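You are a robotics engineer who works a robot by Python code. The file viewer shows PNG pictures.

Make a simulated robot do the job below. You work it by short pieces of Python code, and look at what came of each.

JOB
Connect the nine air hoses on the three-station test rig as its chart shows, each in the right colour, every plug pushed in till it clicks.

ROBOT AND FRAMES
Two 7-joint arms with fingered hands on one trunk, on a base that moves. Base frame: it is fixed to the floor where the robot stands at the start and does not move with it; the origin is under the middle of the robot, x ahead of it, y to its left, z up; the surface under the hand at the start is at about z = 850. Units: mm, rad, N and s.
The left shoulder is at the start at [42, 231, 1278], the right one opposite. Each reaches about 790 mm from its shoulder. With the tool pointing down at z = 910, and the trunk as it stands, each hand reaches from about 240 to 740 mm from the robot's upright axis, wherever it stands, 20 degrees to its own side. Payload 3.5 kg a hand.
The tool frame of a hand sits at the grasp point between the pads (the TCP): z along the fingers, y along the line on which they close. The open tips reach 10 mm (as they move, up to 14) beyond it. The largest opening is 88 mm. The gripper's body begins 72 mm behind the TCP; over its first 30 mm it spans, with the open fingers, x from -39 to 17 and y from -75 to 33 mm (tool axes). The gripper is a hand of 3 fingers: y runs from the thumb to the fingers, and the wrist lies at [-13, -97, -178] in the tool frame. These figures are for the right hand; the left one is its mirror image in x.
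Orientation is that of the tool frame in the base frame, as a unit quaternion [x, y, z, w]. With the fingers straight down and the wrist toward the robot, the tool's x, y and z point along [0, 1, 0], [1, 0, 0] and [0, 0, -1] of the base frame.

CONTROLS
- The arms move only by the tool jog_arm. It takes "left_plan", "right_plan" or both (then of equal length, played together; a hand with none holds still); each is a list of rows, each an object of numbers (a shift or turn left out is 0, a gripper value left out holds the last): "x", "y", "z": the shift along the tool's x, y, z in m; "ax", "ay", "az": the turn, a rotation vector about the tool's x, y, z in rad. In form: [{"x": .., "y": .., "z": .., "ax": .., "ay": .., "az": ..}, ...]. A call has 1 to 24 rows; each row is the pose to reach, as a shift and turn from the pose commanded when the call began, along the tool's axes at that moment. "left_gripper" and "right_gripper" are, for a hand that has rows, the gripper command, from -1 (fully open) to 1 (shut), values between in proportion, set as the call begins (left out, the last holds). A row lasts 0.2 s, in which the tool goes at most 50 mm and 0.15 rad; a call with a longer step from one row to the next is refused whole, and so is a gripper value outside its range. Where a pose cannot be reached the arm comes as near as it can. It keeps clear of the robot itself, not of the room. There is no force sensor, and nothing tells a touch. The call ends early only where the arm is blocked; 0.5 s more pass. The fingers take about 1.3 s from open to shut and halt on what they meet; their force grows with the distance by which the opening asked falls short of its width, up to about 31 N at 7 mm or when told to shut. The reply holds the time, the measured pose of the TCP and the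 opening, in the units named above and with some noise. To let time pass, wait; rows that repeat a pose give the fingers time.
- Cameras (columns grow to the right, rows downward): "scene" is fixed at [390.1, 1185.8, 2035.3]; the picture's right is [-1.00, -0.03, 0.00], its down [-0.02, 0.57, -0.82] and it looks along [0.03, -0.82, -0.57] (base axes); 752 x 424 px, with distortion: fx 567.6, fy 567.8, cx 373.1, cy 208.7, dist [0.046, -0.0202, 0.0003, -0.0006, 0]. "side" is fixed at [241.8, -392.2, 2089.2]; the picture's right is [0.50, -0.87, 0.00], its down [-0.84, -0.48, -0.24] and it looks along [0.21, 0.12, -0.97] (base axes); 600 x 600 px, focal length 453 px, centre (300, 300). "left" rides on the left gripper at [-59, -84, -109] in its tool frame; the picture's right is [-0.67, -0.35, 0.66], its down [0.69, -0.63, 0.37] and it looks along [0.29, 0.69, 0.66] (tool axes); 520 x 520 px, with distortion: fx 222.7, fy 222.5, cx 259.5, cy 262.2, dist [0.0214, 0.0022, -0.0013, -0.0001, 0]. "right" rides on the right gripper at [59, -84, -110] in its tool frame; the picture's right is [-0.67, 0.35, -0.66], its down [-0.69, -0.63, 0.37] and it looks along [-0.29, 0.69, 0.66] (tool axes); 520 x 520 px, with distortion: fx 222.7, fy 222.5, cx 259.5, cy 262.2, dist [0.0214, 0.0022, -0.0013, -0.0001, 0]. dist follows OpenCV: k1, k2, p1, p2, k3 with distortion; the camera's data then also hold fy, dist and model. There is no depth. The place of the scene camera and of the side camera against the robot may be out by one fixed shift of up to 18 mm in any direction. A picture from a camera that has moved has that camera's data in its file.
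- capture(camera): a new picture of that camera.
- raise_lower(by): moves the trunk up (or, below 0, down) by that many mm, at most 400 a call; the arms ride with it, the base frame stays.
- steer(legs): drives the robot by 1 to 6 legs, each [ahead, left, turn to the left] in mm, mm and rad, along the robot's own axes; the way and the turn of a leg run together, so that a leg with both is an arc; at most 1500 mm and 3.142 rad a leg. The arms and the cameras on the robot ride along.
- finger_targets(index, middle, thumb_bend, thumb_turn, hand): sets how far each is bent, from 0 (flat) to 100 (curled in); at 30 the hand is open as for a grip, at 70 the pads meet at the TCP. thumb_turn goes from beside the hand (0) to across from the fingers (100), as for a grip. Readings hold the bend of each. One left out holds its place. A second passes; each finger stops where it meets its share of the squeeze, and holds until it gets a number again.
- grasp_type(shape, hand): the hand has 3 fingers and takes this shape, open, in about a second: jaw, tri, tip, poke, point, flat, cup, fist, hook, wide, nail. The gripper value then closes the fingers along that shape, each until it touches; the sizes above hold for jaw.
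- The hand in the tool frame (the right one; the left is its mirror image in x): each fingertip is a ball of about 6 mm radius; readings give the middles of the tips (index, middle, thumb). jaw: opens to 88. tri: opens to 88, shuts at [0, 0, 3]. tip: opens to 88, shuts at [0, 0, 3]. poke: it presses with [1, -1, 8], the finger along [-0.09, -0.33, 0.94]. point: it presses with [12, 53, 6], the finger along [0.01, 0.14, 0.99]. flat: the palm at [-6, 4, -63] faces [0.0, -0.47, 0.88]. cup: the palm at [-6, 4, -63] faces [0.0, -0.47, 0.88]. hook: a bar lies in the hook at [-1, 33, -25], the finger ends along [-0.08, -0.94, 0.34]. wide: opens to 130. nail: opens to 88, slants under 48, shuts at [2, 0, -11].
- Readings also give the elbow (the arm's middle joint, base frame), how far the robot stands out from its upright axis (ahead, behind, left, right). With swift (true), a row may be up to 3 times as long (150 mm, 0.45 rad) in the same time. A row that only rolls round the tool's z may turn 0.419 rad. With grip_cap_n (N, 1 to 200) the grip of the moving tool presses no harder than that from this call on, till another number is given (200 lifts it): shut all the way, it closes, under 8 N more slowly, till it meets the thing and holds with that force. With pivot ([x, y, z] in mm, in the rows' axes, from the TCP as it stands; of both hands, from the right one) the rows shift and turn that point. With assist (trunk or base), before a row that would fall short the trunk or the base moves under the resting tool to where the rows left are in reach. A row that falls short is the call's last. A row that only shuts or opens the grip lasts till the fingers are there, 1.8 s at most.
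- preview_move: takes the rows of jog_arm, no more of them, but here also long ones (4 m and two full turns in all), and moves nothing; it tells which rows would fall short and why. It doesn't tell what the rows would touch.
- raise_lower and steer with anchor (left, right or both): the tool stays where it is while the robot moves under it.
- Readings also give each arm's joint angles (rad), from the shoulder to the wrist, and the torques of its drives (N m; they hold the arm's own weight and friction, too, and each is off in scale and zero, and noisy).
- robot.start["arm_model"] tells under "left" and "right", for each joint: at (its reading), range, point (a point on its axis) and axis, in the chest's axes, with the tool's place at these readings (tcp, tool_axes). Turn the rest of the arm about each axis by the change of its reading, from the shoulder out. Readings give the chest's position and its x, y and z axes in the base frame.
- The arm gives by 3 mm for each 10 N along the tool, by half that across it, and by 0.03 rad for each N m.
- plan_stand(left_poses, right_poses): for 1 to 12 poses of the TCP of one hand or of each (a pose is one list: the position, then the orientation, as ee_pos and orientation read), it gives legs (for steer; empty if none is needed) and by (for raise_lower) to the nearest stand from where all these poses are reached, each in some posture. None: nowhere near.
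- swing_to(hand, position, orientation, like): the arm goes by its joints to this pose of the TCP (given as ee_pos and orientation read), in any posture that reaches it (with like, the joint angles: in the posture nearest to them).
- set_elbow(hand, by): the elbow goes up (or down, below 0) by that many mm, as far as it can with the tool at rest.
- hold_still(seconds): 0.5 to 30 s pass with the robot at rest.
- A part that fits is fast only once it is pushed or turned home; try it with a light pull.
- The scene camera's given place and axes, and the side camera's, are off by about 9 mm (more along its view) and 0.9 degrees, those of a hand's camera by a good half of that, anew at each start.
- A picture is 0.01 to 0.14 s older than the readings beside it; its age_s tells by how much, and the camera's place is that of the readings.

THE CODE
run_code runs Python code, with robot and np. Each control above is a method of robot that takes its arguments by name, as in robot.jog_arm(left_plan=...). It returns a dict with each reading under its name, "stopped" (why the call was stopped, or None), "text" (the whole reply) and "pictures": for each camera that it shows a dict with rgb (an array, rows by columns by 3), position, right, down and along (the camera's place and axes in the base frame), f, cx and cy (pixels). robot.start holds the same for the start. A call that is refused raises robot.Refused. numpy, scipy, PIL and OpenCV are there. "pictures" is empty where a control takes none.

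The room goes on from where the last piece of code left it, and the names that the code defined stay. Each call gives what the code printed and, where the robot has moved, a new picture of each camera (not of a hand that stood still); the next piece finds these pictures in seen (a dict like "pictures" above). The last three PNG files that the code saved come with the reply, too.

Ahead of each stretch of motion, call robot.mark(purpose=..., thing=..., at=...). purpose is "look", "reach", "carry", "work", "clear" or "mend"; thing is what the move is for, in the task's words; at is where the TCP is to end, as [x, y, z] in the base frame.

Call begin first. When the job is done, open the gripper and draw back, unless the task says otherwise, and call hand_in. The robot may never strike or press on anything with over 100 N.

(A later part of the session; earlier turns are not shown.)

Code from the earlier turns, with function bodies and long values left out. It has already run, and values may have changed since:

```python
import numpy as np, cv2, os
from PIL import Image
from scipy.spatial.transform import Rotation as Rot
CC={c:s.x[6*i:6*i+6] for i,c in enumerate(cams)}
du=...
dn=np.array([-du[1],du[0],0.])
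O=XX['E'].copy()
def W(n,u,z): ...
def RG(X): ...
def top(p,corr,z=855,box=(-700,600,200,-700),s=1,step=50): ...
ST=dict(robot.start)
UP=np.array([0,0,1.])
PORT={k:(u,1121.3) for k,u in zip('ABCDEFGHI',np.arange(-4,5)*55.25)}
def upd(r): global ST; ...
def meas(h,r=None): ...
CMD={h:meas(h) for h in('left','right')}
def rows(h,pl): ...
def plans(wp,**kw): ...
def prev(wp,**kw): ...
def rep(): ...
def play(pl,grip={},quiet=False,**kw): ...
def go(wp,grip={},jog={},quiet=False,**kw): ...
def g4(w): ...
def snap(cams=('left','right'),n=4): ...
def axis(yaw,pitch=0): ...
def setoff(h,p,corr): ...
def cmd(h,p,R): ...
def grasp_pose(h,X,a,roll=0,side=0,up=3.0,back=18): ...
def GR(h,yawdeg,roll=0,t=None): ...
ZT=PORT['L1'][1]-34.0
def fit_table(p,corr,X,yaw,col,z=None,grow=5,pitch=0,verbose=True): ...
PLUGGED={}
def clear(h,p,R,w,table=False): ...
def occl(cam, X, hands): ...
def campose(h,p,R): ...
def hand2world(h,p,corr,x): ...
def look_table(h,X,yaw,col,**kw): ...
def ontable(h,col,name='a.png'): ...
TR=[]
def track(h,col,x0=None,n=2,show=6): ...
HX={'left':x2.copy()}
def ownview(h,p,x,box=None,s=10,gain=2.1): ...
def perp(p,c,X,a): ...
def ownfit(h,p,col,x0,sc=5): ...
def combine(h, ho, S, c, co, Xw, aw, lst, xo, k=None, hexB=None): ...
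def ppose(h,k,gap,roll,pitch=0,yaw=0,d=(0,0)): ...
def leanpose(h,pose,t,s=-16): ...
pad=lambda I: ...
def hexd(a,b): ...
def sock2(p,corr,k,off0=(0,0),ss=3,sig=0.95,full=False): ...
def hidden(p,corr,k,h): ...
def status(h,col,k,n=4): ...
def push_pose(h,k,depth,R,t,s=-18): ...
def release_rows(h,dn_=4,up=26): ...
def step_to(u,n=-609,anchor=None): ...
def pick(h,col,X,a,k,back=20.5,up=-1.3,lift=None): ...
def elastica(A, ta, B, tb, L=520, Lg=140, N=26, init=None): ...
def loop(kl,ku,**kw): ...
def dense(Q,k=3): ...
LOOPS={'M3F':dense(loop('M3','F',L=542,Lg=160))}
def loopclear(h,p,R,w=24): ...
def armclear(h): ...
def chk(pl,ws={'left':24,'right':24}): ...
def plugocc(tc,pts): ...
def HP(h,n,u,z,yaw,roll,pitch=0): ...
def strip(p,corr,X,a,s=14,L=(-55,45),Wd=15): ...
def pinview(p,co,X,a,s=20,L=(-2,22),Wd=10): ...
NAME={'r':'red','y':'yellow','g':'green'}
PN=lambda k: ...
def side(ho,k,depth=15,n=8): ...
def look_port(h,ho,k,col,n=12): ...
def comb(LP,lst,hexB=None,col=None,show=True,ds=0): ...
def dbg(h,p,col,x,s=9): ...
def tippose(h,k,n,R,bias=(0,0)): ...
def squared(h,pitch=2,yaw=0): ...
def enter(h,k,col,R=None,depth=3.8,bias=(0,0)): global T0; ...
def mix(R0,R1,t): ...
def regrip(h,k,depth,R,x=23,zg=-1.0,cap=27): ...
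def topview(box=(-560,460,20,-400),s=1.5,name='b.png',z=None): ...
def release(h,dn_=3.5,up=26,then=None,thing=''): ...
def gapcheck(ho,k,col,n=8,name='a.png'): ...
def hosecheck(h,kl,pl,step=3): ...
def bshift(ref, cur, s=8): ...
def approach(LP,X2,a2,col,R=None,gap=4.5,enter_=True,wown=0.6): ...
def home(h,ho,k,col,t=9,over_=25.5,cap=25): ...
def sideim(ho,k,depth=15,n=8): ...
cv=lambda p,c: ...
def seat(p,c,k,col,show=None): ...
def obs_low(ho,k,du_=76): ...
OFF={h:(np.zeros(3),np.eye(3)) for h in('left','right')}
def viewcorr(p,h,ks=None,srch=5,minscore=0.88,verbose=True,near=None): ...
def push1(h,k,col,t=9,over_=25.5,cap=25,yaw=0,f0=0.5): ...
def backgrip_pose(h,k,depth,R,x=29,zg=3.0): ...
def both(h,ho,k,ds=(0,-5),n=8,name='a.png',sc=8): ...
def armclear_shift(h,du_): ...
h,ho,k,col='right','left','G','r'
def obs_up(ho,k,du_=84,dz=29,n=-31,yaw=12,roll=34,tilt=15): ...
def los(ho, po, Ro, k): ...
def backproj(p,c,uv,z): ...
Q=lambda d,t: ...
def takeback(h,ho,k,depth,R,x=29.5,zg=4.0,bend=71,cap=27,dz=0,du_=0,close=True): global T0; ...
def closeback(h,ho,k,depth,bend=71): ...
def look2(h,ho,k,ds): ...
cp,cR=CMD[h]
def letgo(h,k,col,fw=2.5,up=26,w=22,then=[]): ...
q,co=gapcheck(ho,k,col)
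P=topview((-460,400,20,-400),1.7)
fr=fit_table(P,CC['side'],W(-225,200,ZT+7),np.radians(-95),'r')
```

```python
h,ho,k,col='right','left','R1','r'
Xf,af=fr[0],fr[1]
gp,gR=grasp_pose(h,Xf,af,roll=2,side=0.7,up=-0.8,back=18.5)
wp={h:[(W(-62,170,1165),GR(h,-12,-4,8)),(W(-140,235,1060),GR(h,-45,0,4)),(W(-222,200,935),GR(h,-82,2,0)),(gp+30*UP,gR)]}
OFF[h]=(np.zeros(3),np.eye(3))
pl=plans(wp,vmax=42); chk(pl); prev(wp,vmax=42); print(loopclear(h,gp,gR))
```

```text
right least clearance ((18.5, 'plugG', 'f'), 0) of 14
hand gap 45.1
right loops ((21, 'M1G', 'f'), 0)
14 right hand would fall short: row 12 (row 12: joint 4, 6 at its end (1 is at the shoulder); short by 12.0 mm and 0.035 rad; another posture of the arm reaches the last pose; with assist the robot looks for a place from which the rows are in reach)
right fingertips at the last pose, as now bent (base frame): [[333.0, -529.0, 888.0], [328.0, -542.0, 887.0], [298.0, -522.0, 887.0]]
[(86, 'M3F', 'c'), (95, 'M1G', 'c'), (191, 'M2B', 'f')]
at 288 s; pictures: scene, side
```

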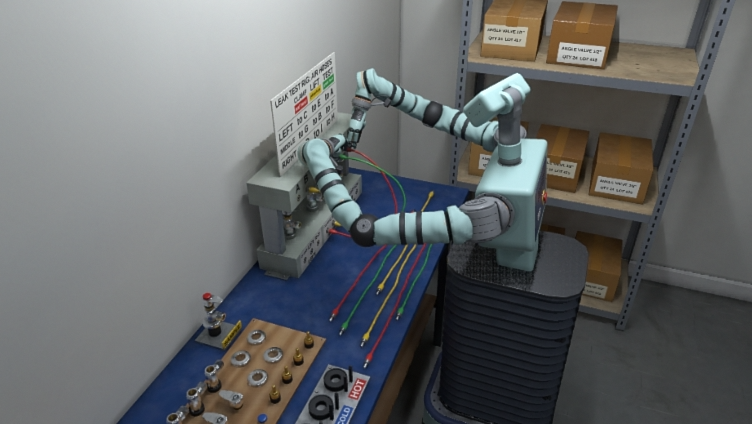

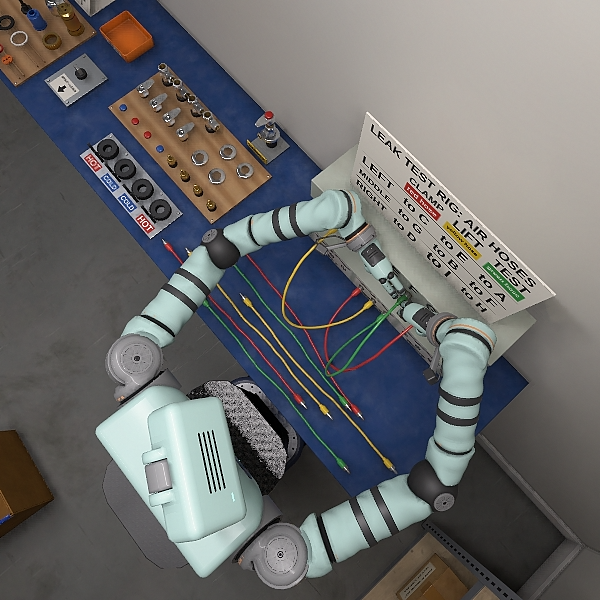

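```python
def P7(p,R): return [float(v) for v in np.r_[p,Rot.from_matrix(R).as_quat()]]
HX[h]=np.array([-19.6,-3.2,0.8,0,-0.03])
r=robot.plan_stand(right_poses=[P7(gp,gR),P7(*ppose(h,'R1',-12,12,2))]); print(r['text'])
r=robot.plan_stand(right_poses=[P7(gp,gR)]); print(r['text'])
am=robot.start['arm_model']['right']; print(am)
def try_shift(h,wps,dn_=0,du_=0,dz=0):
    # reach of the same poses if the robot stood shifted
    d=dn_*dn+du_*du+dz*UP; pl=plans({h:[(p-d,R) for p,R in wps]},vmax=60); N=len(pl[h]); idx=np.unique(np.linspace(0,N-1,min(N,24)).round().astype(int))
    r=robot.preview_move(**{h+'_plan':rows(h,[pl[h][i] for i in idx])}); print((dn_,du_,dz),r['text'].split('\n')[0][:150])
wps=wp[h]+[(gp,gR)]
for d in((-50,0,0),(-80,0,0),(0,-120,0),(0,0,60),(0,0,100)): try_shift(h,wps,*d)
```

```text
legs: [[0.0, -225.0, 0.0], [0.0, 0.0, 0.524]]
by: 0.0
legs: []
by: 0.0
{'at': [0.06685, 1.82963, 0.75957, 1.97449, 2.43247, -1.95058, 1.22208], 'range': [[-1.15192, 2.96706], [-0.40143, 2.56563], [-2.56563, 2.56563], [0.03491, 2.51327], [-2.86234, 2.86234], [-2.86234, 2.86234], [-3.00197, 3.00197]], 'point': [[37.7, -170.8, 1.4], [39.1, -238.2, 1.6], [39.3, -325.5, 24.9], [59.3, -523.6, 99.7], [123.8, -496.3, 165.2], [244.6, -388.4, 272.7], [279.8, -388.5, 230.4]], 'axis': [[-0.0006, -0.9548, 0.2972], [-0.9977, -0.0198, -0.0655], [0.0022, -0.9662, 0.2577], [-0.7365, 0.1727, 0.654], [0.6212, 0.5554, 0.5529], [0.9457, -0.2944, 0.1379], [0.6404, -0.0018, -0.7681]], 'slides': [False, False, False, False, False, False, False], 'tcp': [350.1, -376.1, 99.8], 'tool_axes': [[-0.001, 1.0, -0.0032], [0.9988, 0.0012, 0.0492], [0.0492, -0.0031, -0.9988]]}
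(-50, 0, 0) every row is in reach
(-80, 0, 0) every row is in reach
(0, -120, 0) every row is in reach
(0, 0, 60) every row is in reach
(0, 0, 100) every row is in reach
at 288 s; pictures: scene, side
```

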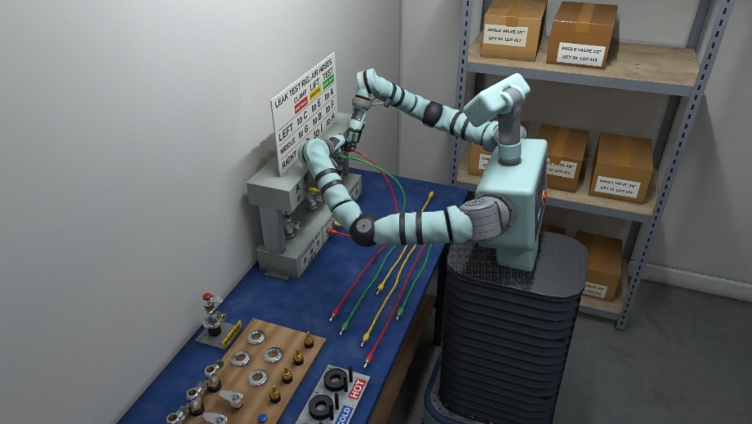

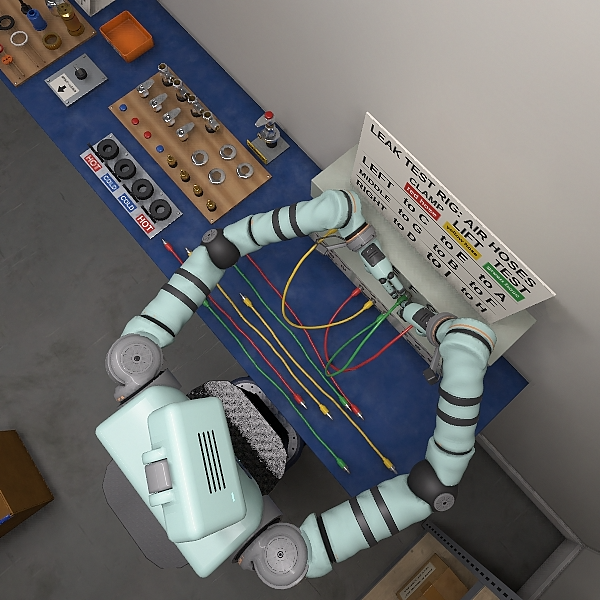

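```python
def seeinfo(ho,po,Ro,hp,k,roll,gap=12,pitch=3):
    pp,Rp=ppose(hp,k,gap,roll,pitch); tc=campose(ho,po,Ro)[1]; pts=np.array([W(n_,*PORT[k]) for n_ in(0,-gap-1,-gap-6,-gap-11,-gap-15-33,-gap-15-45)])
    o=occl(tc,pts,[(ho,po,Ro,24),(hp,pp,Rp,9)]); v=RG(O+tc-pts[1]); Rc=campose(ho,po,Ro)[0]; q=Rc.T@(pts[1]-tc)
    eo=np.cross(dn,campose(hp,pp,Rp)[1]-pts[1]); ec=np.cross(dn,tc-pts[1])
    return dict(cam=RG(tc).round(),d=round(float(np.linalg.norm(v))),px=(260+222*q[:2]/q[2]).round(),occ=o.round(1),sin=round(float(np.linalg.norm(np.cross(eo,ec))/np.linalg.norm(eo)/np.linalg.norm(ec)),2),clr=clear(ho,po,Ro,24)[0],loop=loopclear(ho,po,Ro)[0],los=min(los(ho,po,Ro,k)))
print(seeinfo('left',*meas('left'),'right','R1',12))
print(seeinfo('left',*obs_low('left','R1'),'right','R1',12))
for r_ in(12,20): print(r_,seeinfo('left',*meas('left'),'right','R1',r_), clear('right',*ppose('right','R1',-10,r_,2),9,True)[:3])
```

```text
{'cam': array([ -87., -105., 1181.]), 'd': 379, 'px': array([458., 388.]), 'occ': array([20.3,  9.5,  5.4,  1.7, -2.3,  7.4]), 'sin': 1.0, 'clr': (20.3, 'beam', 'f'), 'loop': (32, 'M3F', 'f'), 'los': (51.2, 'M3')}
{'cam': array([-101.,  -70.,  978.]), 'd': 230, 'px': array([297., 280.]), 'occ': array([14.2,  8.6,  4.6,  0.7,  1.4, 12. ]), 'sin': 0.91, 'clr': (17.7, 'base', 'f'), 'loop': (32, 'M2B', 'w'), 'los': (24.6, 'M3')}
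12 {'cam': array([ -87., -105., 1181.]), 'd': 379, 'px': array([458., 388.]), 'occ': array([20.3,  9.5,  5.4,  1.7, -2.3,  7.4]), 'sin': 1.0, 'clr': (20.3, 'beam', 'f'), 'loop': (32, 'M3F', 'f'), 'los': (51.2, 'M3')} [(6.6, 'base', 'f'), (14.8, 'beam', 'w'), (18.2, 'colR', 'w')]
20 {'cam': array([ -87., -105., 1181.]), 'd': 379, 'px': array([458., 388.]), 'occ': array([22.2, 12.1,  7.8,  3.3, -1.9,  9.2]), 'sin': 1.0, 'clr': (20.3, 'beam', 'f'), 'loop': (32, 'M3F', 'f'), 'los': (51.2, 'M3')} [(6.7, 'base', 'f'), (17.6, 'colR', 'w'), (22.5, 'table', 't')]
at 288 s; pictures: none, as the robot has not moved
```

```python
robot.mark(purpose='reach',thing='right plug of the second red hose',at=[float(v) for v in gp])
r=upd(robot.raise_lower(by=60,anchor='both'))
for g in('left','right'): CMD[g]=meas(g); OFF[g]=(np.zeros(3),np.eye(3))
rep()
pl=plans(wp,vmax=42); chk(pl); r=prev(wp,vmax=42)
if 'every row' in r['text']:
    play(pl)
    f,p,c,im=look_table(h,Xf,np.radians(-90.5),col); Image.fromarray(im).save('a.png')
```

```text
left nuz [ -31.8   25.3 1152.2] err [0. 0. 0.] rot(mrad) [0. 0. 0.] w 24.0 q [1.258, 0.559, -0.555, 1.14, 2.438, -1.396, -0.805] elbow [-270. -285. 1154.]
right nuz [ -45.6  107.7 1149.7] err [0. 0. 0.] rot(mrad) [0. 0. 0.] w 22.4 q [1.429, 0.634, -0.635, 1.272, 2.159, -1.916, -0.154] elbow [-268.  350. 1206.]
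clock 289.3 chest [-610.1   26.7 1210.1]
right least clearance ((18.5, 'plugG', 'f'), 0) of 14
hand gap 45.2
right loops ((21, 'M1G', 'f'), 0)
14 every row is in reach
right fingertips at the last pose, as now bent (base frame): [[331.0, -529.0, 888.0], [326.0, -542.0, 887.0], [296.0, -522.0, 887.0]]
left nuz [ -31.6   24.2 1155.1] err [ 0.1 -1.1  2.9] rot(mrad) [ 2.  2. -1.] w 24.0 q [1.257, 0.555, -0.555, 1.133, 2.44, -1.398, -0.81] elbow [-268. -285. 1154.]
right nuz [-233.2  179.9  890.9] err [-2.1 -1.5  1.9] rot(mrad) [ 3. -1.  1.] w 22.4 q [0.483, 0.794, -0.857, 2.347, 0.836, -1.953, 1.836] elbow [-438.  454. 1010.]
clock 292.6 chest [-612.    27.8 1211.8]
right sock {'R1': 0.98, 'R2': 0.98, 'R3': 0.97} shift [ 0.76 -0.34  0.45] [ 1.54  0.53 -0.26] res 0.3
right actual [-233.17  179.    890.18] off [-2.14 -2.35  1.13] [ 0.96  1.02 -1.39]
plug [-233.16  200.77] yaw deg -93.9 rms 2.46
at 293 s; pictures: scene, right, side, a.png
```

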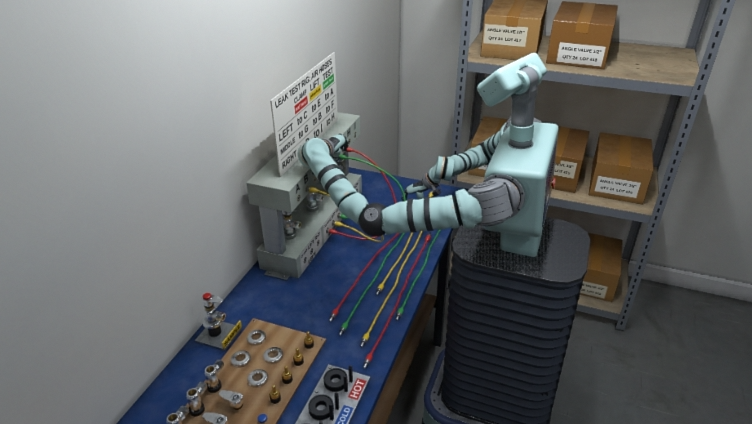

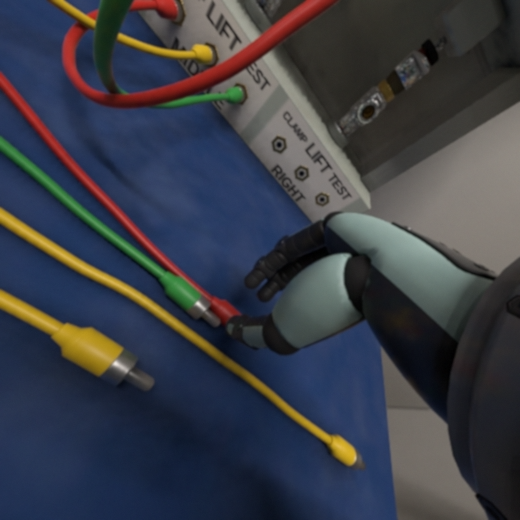

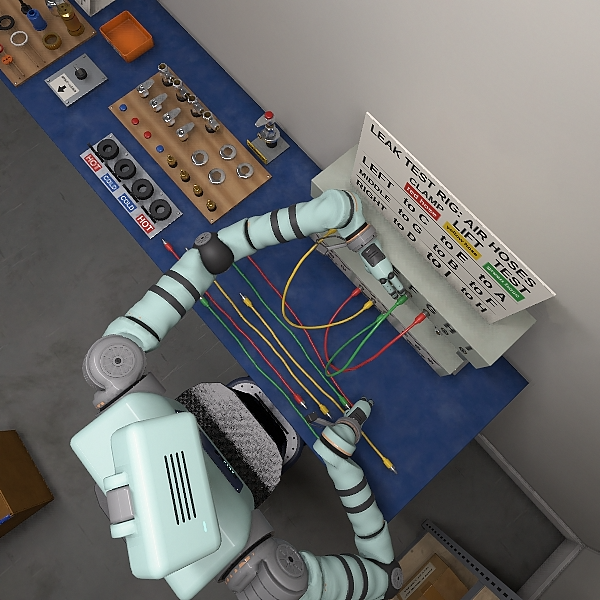

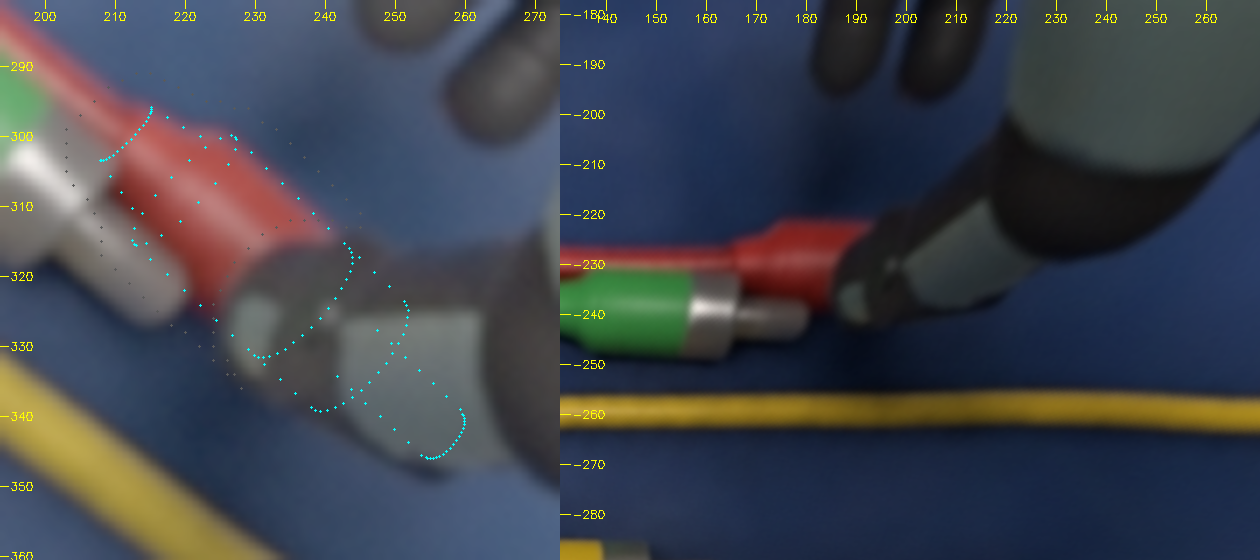

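```python
p=snap((h,),8)[h]; c,_=viewcorr(p,h); setoff(h,p,c)
fg=fit_table(p,c,W(-243.5,163,ZT+7),np.radians(-93),'g'); print('green tip',RG(fg[0]+15*fg[1]))
f=fit_table(p,c,f[0],np.radians(-92),'r')
Image.fromarray(np.hstack([fg[2],top(p,c,ZT+7.5,(140,220,-205,-275),8,5)[:560],top(p,c,ZT+3,(160,210,-205,-275),8,5)[:560]])).save('a.png')
```

```text
right sock {'R1': 0.98, 'R2': 0.98, 'R3': 0.97} shift [ 0.74 -0.34  0.45] [ 1.54  0.55 -0.29] res 0.3
right actual [-233.19  179.    890.18] off [-2.17 -2.35  1.14] [ 0.93  1.02 -1.38]
plug [-240.34  163.24] yaw deg -90.4 rms 1.53
green tip [-240.44  178.24  859.82]
plug [-233.2   200.77] yaw deg -94.0 rms 2.46
at 293 s; pictures: a.png
```

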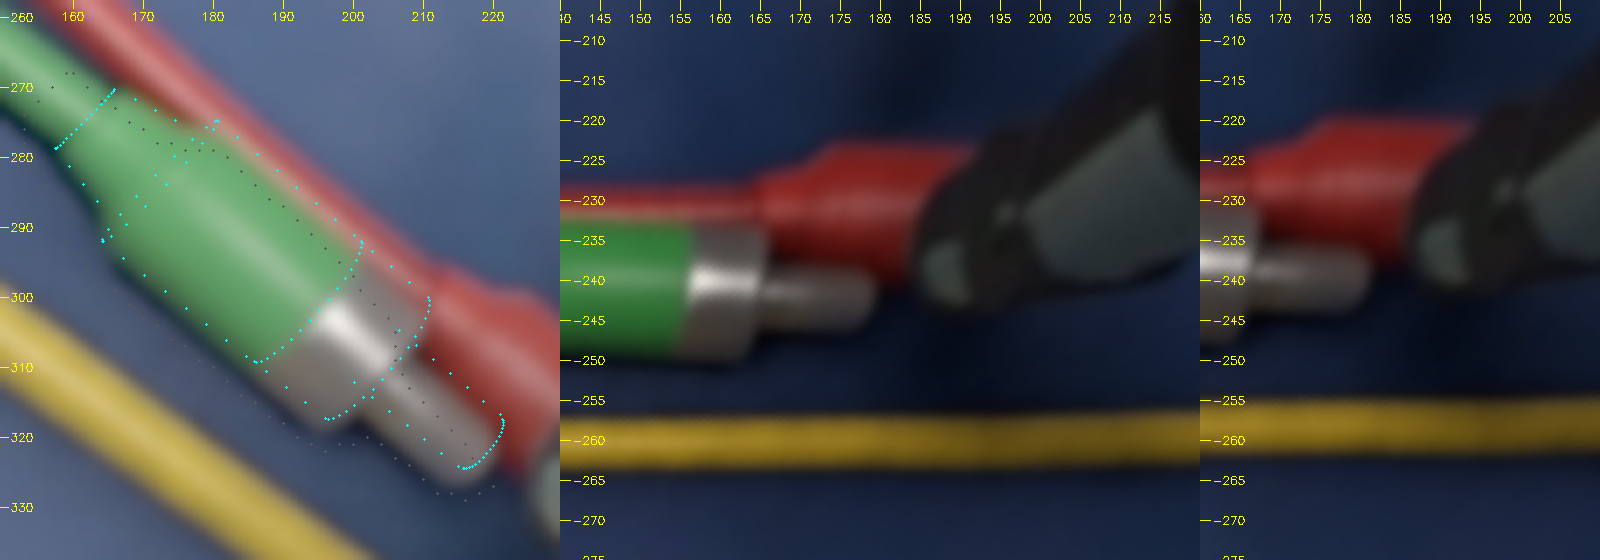

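```python
a_=axis(np.radians(-91.5)); G_=lambda n,u,dz:cmd(h,*grasp_pose(h,W(n,u+18.5,ZT+7.5+dz),a_,roll=2,side=0,up=-0.8,back=18.5))
go({h:[G_(-230.3,186.5,12),G_(-230.3,186.5,2.0),G_(-223.5,185.5,1.2),G_(-222.5,182.5,0)]},vmax=7,wmax=0.06,quiet=True)
x,p=ontable(h,col,'a.png'); print(ST['right_fingertips'])
```

```text
right sock {'R1': 0.96, 'R2': 0.96, 'R3': 0.96} shift [-0.61 -0.31 -0.07] [ 0.1  -1.2   0.86] res 0.3
right actual [-221.77  187.17  860.56] off [-1.95  2.32  2.67] [-1.56  0.7   2.15]
right shoulder [-13.85  -3.57   1.07] pitch,yaw [0.71 2.83] +- [1.16 0.81] at s=-18 [ 4.12 -4.46  0.85] rms 0.6
[[4.9, 16.6, 3.1], [-9.1, 16.7, 3.8], [0.1, -17.8, 1.8]]
at 295 s; pictures: scene, right, side, a.png
```

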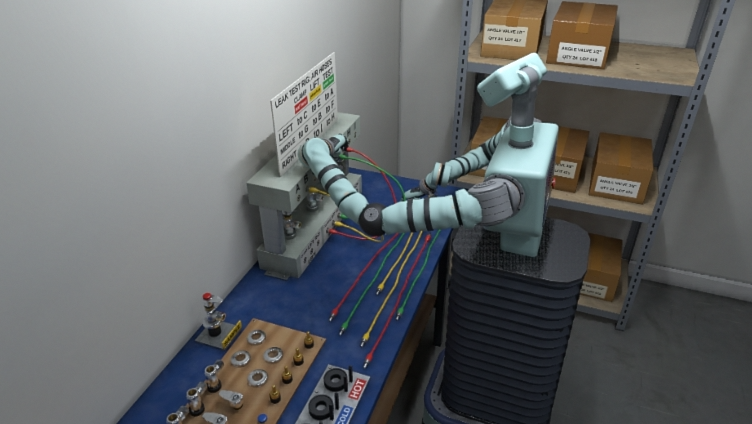

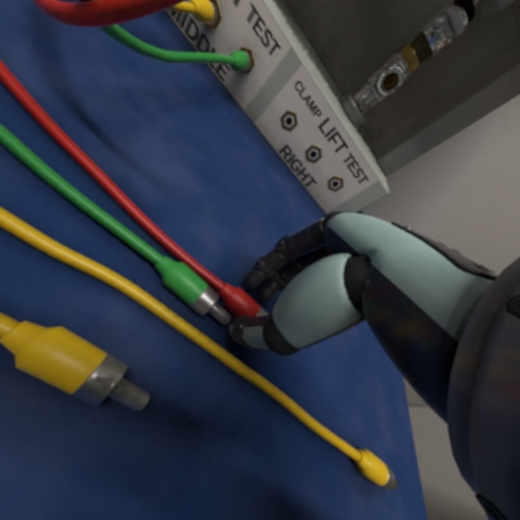

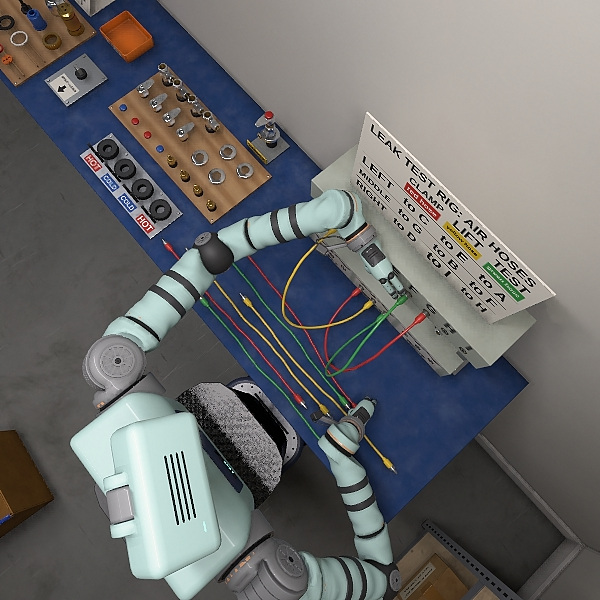

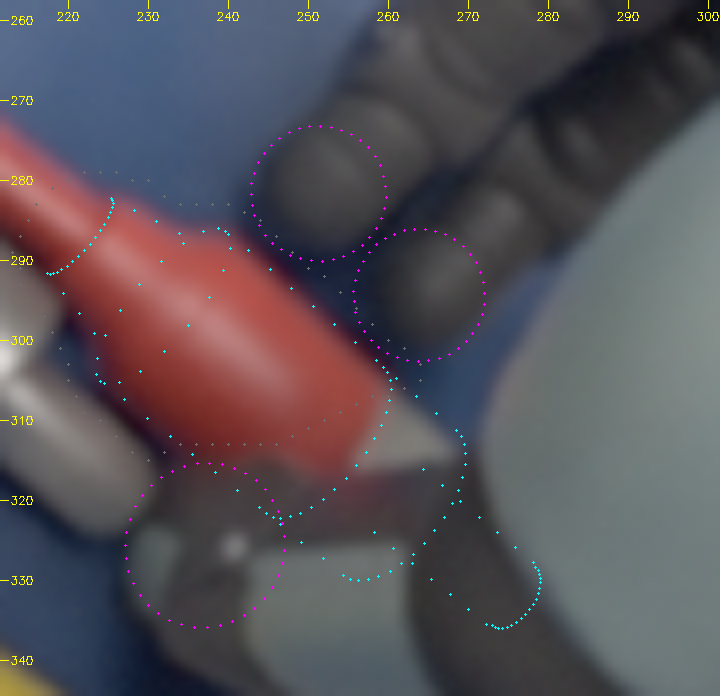

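```python
cp,cR=CMD[h]
play({h:[(cp+2.5*UP+2*dn-1*du,cR),(cp+2.5*UP+4*dn-3.5*du,cR),(cp+4*dn-3.8*du,cR)]},quiet=True)
x,p=ontable(h,col,'a.png'); print(ST['right_fingertips']); rep()
```

```text
right sock {'R1': 0.97, 'R2': 0.97, 'R3': 0.96} shift [ 0.08 -0.67 -0.08] [ 1.03 -1.03 -0.3 ] res 0.3
right actual [-217.77  182.57  860.72] off [-1.95  1.52  2.84] [-3.36  1.44  1.05]
right shoulder [-19.27  -4.22   0.61] pitch,yaw [-2.88 -0.03] +- [1.18 0.82] at s=-18 [-1.29 -4.21  1.51] rms 0.56
[[4.9, 16.6, 3.1], [-9.1, 16.7, 3.8], [0.1, -17.8, 1.8]]
left nuz [ -31.8   24.2 1155.3] err [-0.1 -1.1  3.1] rot(mrad) [-2.  1. -2.] w 24.0 q [1.257, 0.557, -0.555, 1.133, 2.44, -1.398, -0.81] elbow [-269. -287. 1149.]
right nuz [-217.3  182.9  861. ] err [-1.5  1.8  3.1] rot(mrad) [0. 2. 0.] w 22.4 q [0.473, 0.784, -0.89, 2.238, 0.726, -1.815, 1.777] elbow [-442.  450. 1009.]
clock 295.4 chest [-612.1   27.7 1211.8]
at 295 s; pictures: scene, right, side, a.png
```

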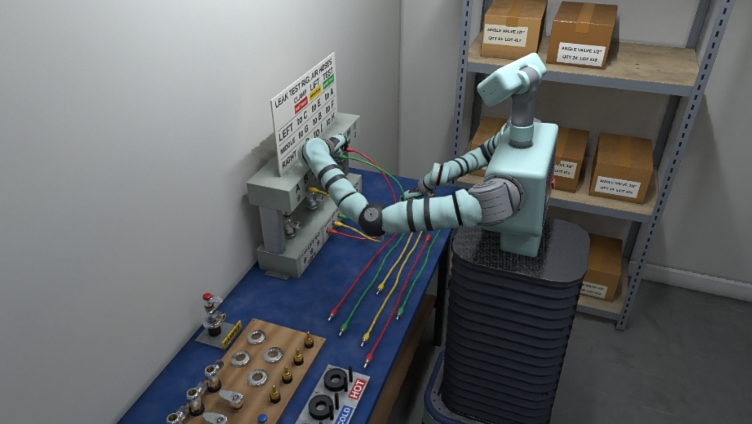

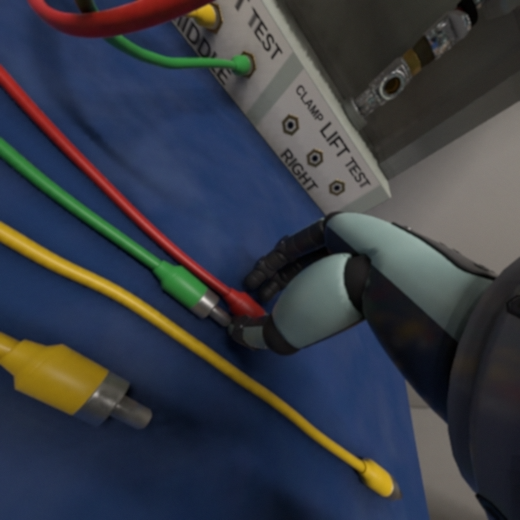

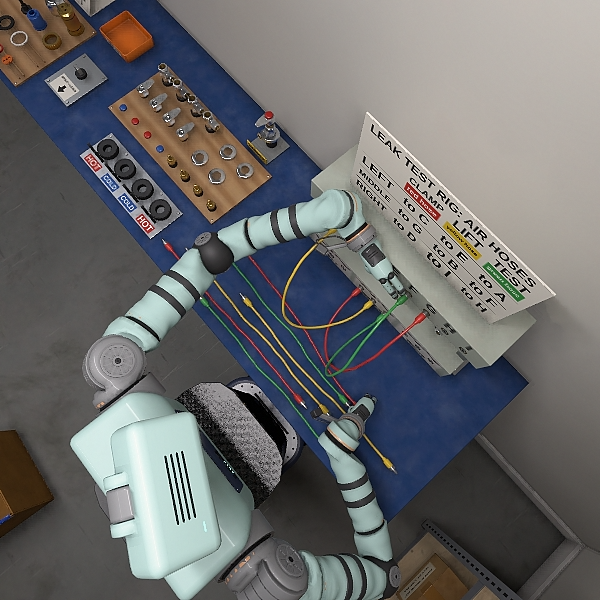

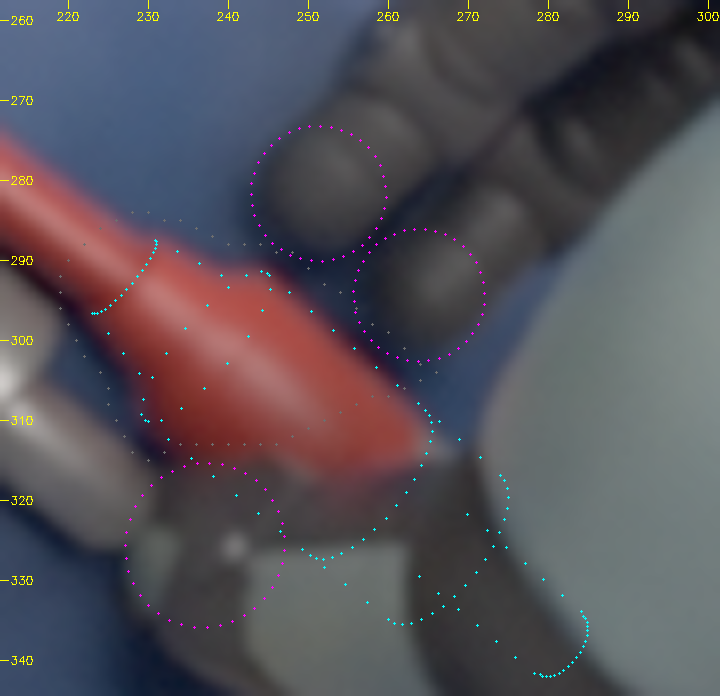

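```python
TR.clear(); cp,cR=CMD[h]; play({h:[(cp,cR)]},{h:g4(4)},quiet=True,grip_cap_n=16)
x,p=track(h,col,x,show=3); print(x,ST['right_bend'])
HX[h]=np.array([x[0]-0.3,x[1],0.8,0.0,x[4]*0.7]); OFF[h]=(np.zeros(3),np.eye(3))
W_=[HP(h,-212,203,876,-89,3,2),HP(h,-150,205,886,-66,6,4),HP(h,-85,165,887,-32,10,4),HP(h,-46,128,886.5,-7,12,4),ppose(h,k,12,12,3)]
wp={h:[cmd(h,*w) for w in W_]}; pl=plans(wp,vmax=22,wmax=0.085); chk(pl,{'left':24,'right':9}); prev(wp,vmax=22,wmax=0.085)
```

```text
t 296.7 w 9.0 [[4.9, 10.4, 3.2], [-9.2, 9.3, 4.1], [0.1, -12.1, 2.4]]
right shoulder [-20.23  -0.37   4.19] pitch,yaw [4.48 0.76] +- [0.49 0.46] at s=-18 [-2.29 -0.61  2.78] rms 0.64
[-20.23  -0.37   4.19   0.08   0.01] [67.0, 67.0, 65.0, 100.0]
right least clearance ((28.5, 'beam', 'w'), 20) of 21
hand gap 188.2
right loops ((51, 'M3F', 'f'), 20)
21 every row is in reach
right fingertips at the last pose, as now bent (base frame): [[505.0, -520.0, 886.0], [518.0, -525.0, 885.0], [503.0, -542.0, 882.0]]
at 297 s; pictures: scene, right, side, t.png
```

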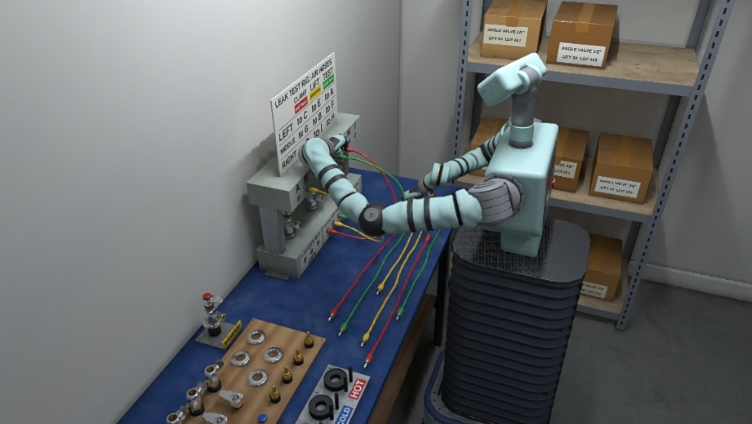

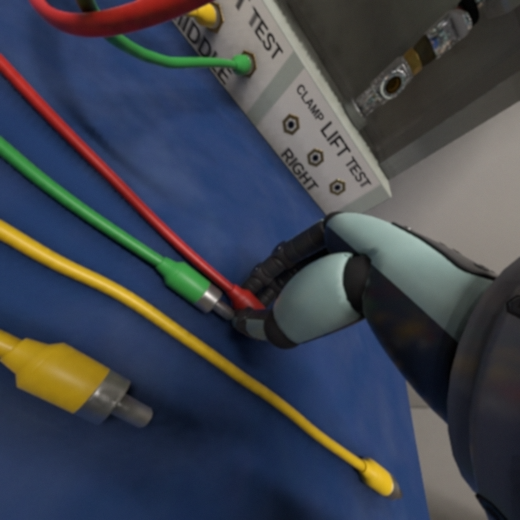

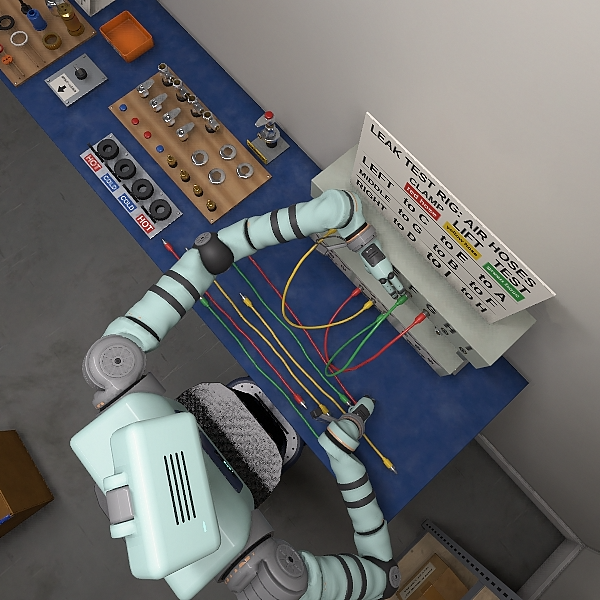

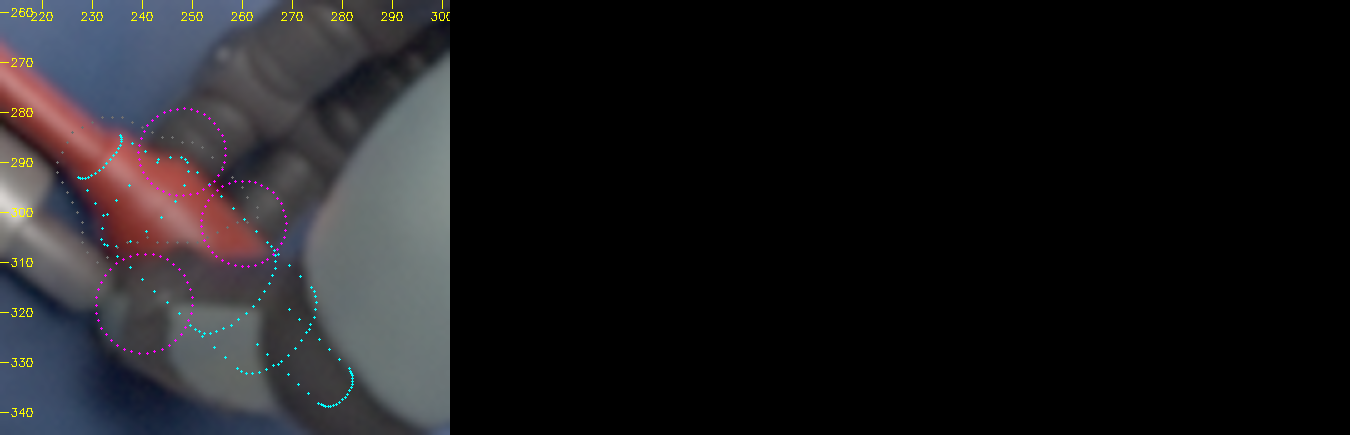

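```python
HX[h]=np.array([-20.3,-1.5,1.5,0.02,-0.01])
W_=[HP(h,-208,203,876,-89,3,2),HP(h,-150,205,886,-66,6,4),HP(h,-85,165,887,-32,10,4),HP(h,-46,128,886.5,-7,12,4),ppose(h,k,12,12,3)]
wp={h:[cmd(h,*w) for w in W_]}; pl=plans(wp,vmax=22,wmax=0.085)
robot.mark(purpose='carry',thing='red hose plug to port '+PN(k),at=[float(v) for v in W_[-1][0]])
play(pl)
LP=look_port(h,ho,k,col,n=20); print(ST['right_fingertips'],ST['clock'])
```

```text
left nuz [ -31.5   23.7 1155.1] err [ 0.3 -1.6  2.9] rot(mrad) [-2.  0. -0.] w 24.0 q [1.253, 0.559, -0.555, 1.14, 2.438, -1.396, -0.808] elbow [-269. -285. 1152.]
right nuz [-48.8 121.2 886.5] err [-1.5  0.2  0.7] rot(mrad) [-2. -0.  0.] w 10.7 q [1.07, 0.63, -0.997, 1.037, 2.33, -1.196, -1.045] elbow [-305.  373. 1101.]
clock 301.5 chest [-610.8   24.9 1211.7]
right sock {'C': 0.91, 'L3': 0.95, 'R2': 0.96} shift [ 0.41 -0.83  1.12] [ 1.06  0.13 -0.24] res 0.3
left sock {'E': 0.94, 'I': 0.99, 'R1': 0.98} shift [0.89 0.55 0.51] [-0.83 -0.94  1.45] res 0.2
right actual [-47.23 120.32 886.56] off [ 0.13 -0.64  0.75] [-0.64  1.26 -1.67]
tip [-11.88 121.42 887.12] port [122.  886.3] axis [0.1 3.1]
right shoulder [-19.12  -1.44   0.15] pitch,yaw [ 3.39 -0.6 ] +- [0.48 0.17] at s=-18 [-1.16 -1.25 -0.91] rms 0.79
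own-perp change at tip -0.47 e [ 0.04  0.66 -0.75] cross e [-0.03  0.8   0.61]
[[4.2, 9.8, 3.4], [-8.8, 9.4, 2.4], [-0.5, -11.3, 1.6]] 301.5
at 302 s; pictures: scene, right, side, a.png
```

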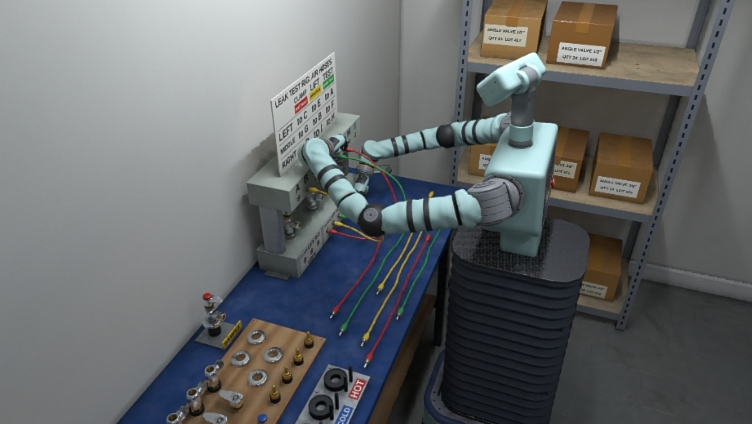

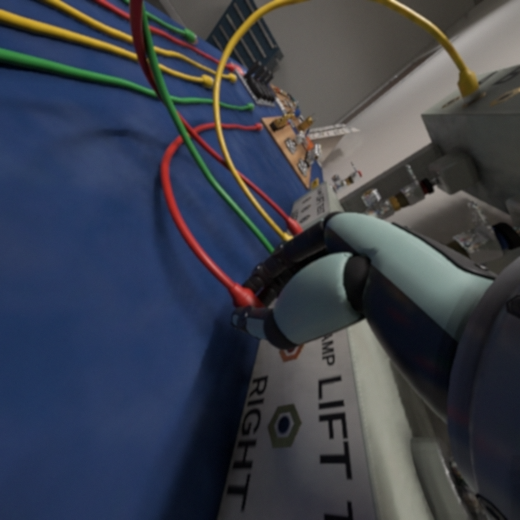

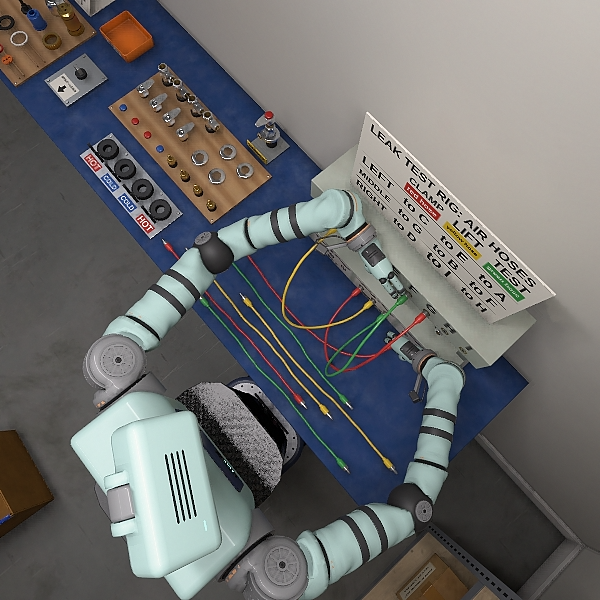

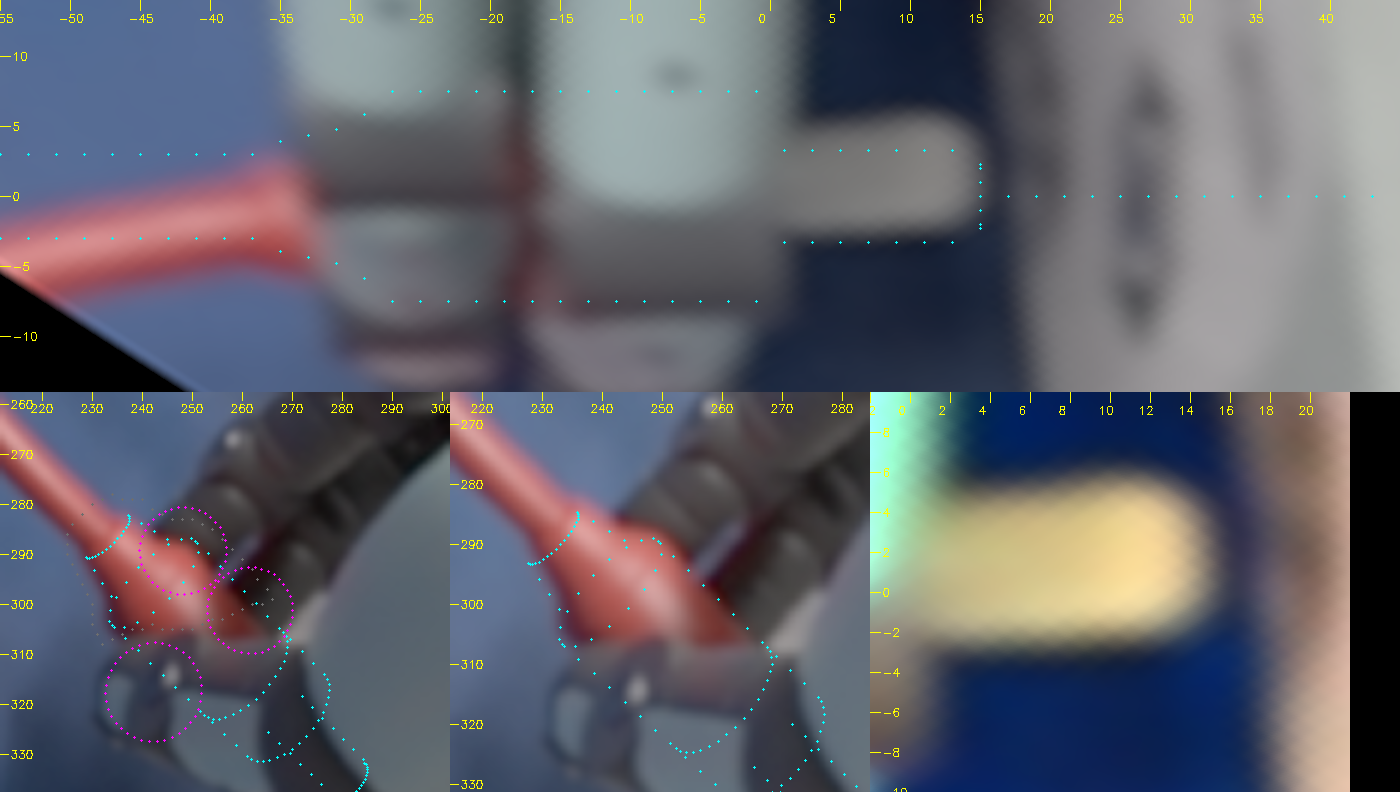

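```python
X2,a2=comb(LP,[(-35,-1.35),(5,1.2),(11,1.6)],hexB=-0.5,col=col,show=False)
R=squared(h,2,-0.5); print(clear(h,*tippose(h,k,10,R),9)[:3])
bias=approach(LP,X2,a2,col,R=R,enter_=False,gap=4.0); print(bias,ST['clock'])
```

```text
socket predicted -0.42 seen -0.5
own offs [[-30.51, -1.55], [-10.54, -1.07], [9.24, -0.59]] HX [-20.33  -1.46   0.19] [-0.9 -3.8] tip [-12.   122.59 888.76] axis [3.7 4.4]
right shoulder [-19.66  -1.34  -0.07] pitch,yaw [-1.66 -3.82] +- [0.46 0.17] at s=-18 [-1.71 -0.14  0.45] rms 0.75
socket predicted -0.42 seen -0.5
own offs [[-30.94, -1.53], [-10.43, -1.22], [10.51, -0.89]] HX [-20.33  -1.28   0.03] [-1.2 -3.4] tip [-12.01 122.36 889.05] axis [3.4 4.8]
[(6.5, 'base', 'f'), (13.0, 'colR', 'w'), (14.8, 'beam', 'w')]
right actual [-39.68 122.41 885.97] off [-0.53  0.04  1.16] [-1.6   2.81 -1.83]
right shoulder [-19.85  -1.22  -0.51] pitch,yaw [-3.53 -3.44] +- [0.48 0.17] at s=-18 [-1.92 -0.14  0.6 ] rms 0.77
cross shift -0.50 along 1.75 match 0.92; own -0.71; tip [ -4.66 122.05 886.8 ] port [122.  886.3]
NOT ENTERED
[ 0.64 -0.01] 302.9
at 304 s; pictures: scene, right, side, b.png
```

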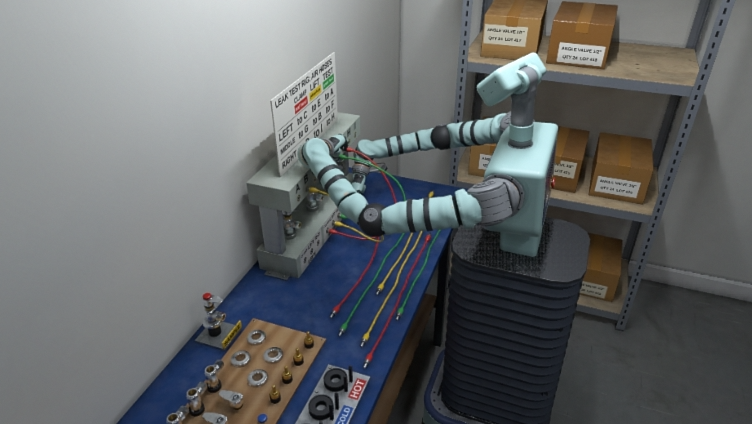

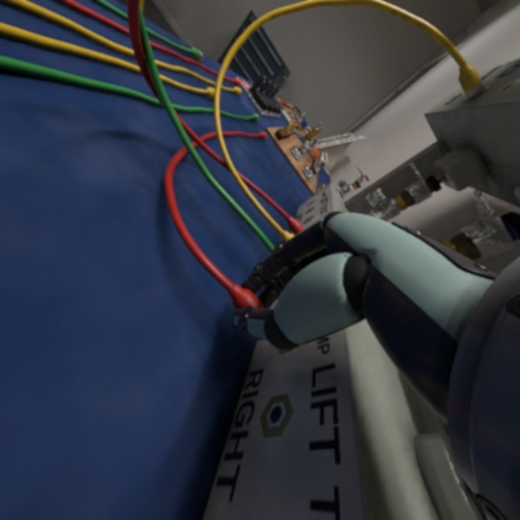

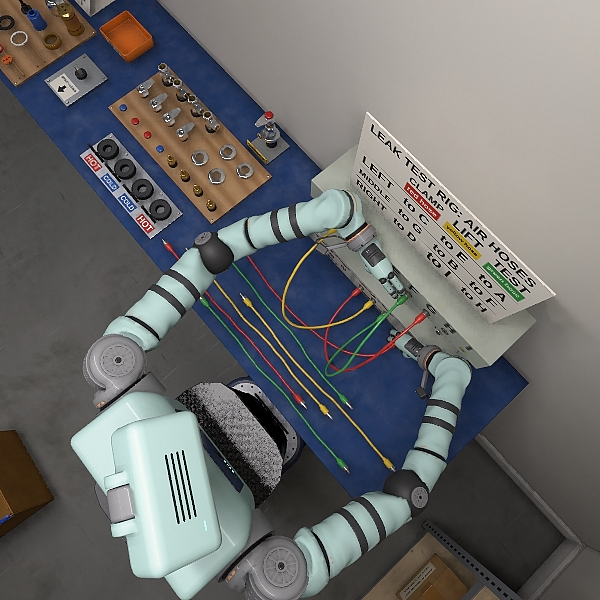

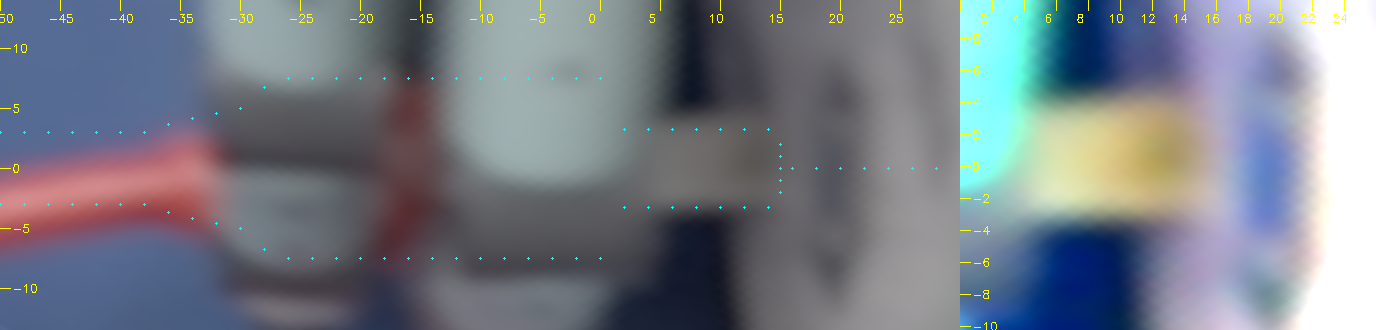

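```python
def fine(h,ho,k,col,rel,wown=0.8,ex=(0,0),go_=True,depth=4.2):
    # rel: pin's offset from the socket's middle as read in the other hand's picture
    S=snap(('left','right'),8); c,_=viewcorr(S[h],h,near=k,verbose=False); co,_=viewcorr(S[ho],ho,near=k,verbose=False); setoff(h,S[h],c)
    Xw,aw=hand2world(h,S[h],c,HX[h]); xo,im=ownfit(h,S[h],col,HX[h]); Xo,ao=hand2world(h,S[h],c,xo); eo=perp(S[h],c,Xw,aw); ec=perp(S[ho],co,Xw,aw)
    do=((Xo+15*ao)-(Xw+15*aw))@eo; T=Xw+15*aw; dB=rel-(T-W(RG(T)[0],*PORT[k]))@ec+ (0-RG(T)[0])*(aw-dn)@ec*-1
    d=np.linalg.solve(np.array([eo,ec,aw]),[wown*do,dB,0]); bias=-RG(O+d)[1:]+ex; print('own',round(do,2),'cross',round(dB,2),'tip',RG(T+d).round(2),'bias',bias.round(2))
    if go_ and np.linalg.norm(bias)<3.5: x,p,c=enter(h,k,col,None,bias=bias,depth=depth); side(ho,k,4)
    return bias
bias=fine(h,ho,k,col,1.7)
```

```text
right actual [-39.68 122.41 885.97] off [-0.53  0.04  1.16] [-1.57  2.76 -1.8 ]
right shoulder [-19.84  -1.26  -0.72] pitch,yaw [-3.9  -3.48] +- [0.48 0.17] at s=-18 [-1.91 -0.17  0.5 ] rms 0.78
own -0.86 cross 0.74 tip [ -4.69 122.83 887.81] bias [-0.15 -1.03]
right shoulder [-18.3   -1.22   0.07] pitch,yaw [-2.96 -3.32] +- [0.49 0.17] at s=-18 [-0.35 -0.17  1.  ] rms 0.87
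hand pushes (n,u,z) [8.11 1.14 1.16] res [ 1.17 -0.64 -0.38 -0.38 -0.02 -0.09 -0.14]
TCP [-33.1 119.6 883.6] lag [-2.2 -2.  -0.8] depth 0.3 tip [119.9 884.8] w 9.4 [[5.8, 11.2, 3.4], [-9.8, 9.3, 2.8], [-0.8, -12.3, 2.2]]
at 305 s; pictures: scene, right, side, t.png, a.png
```

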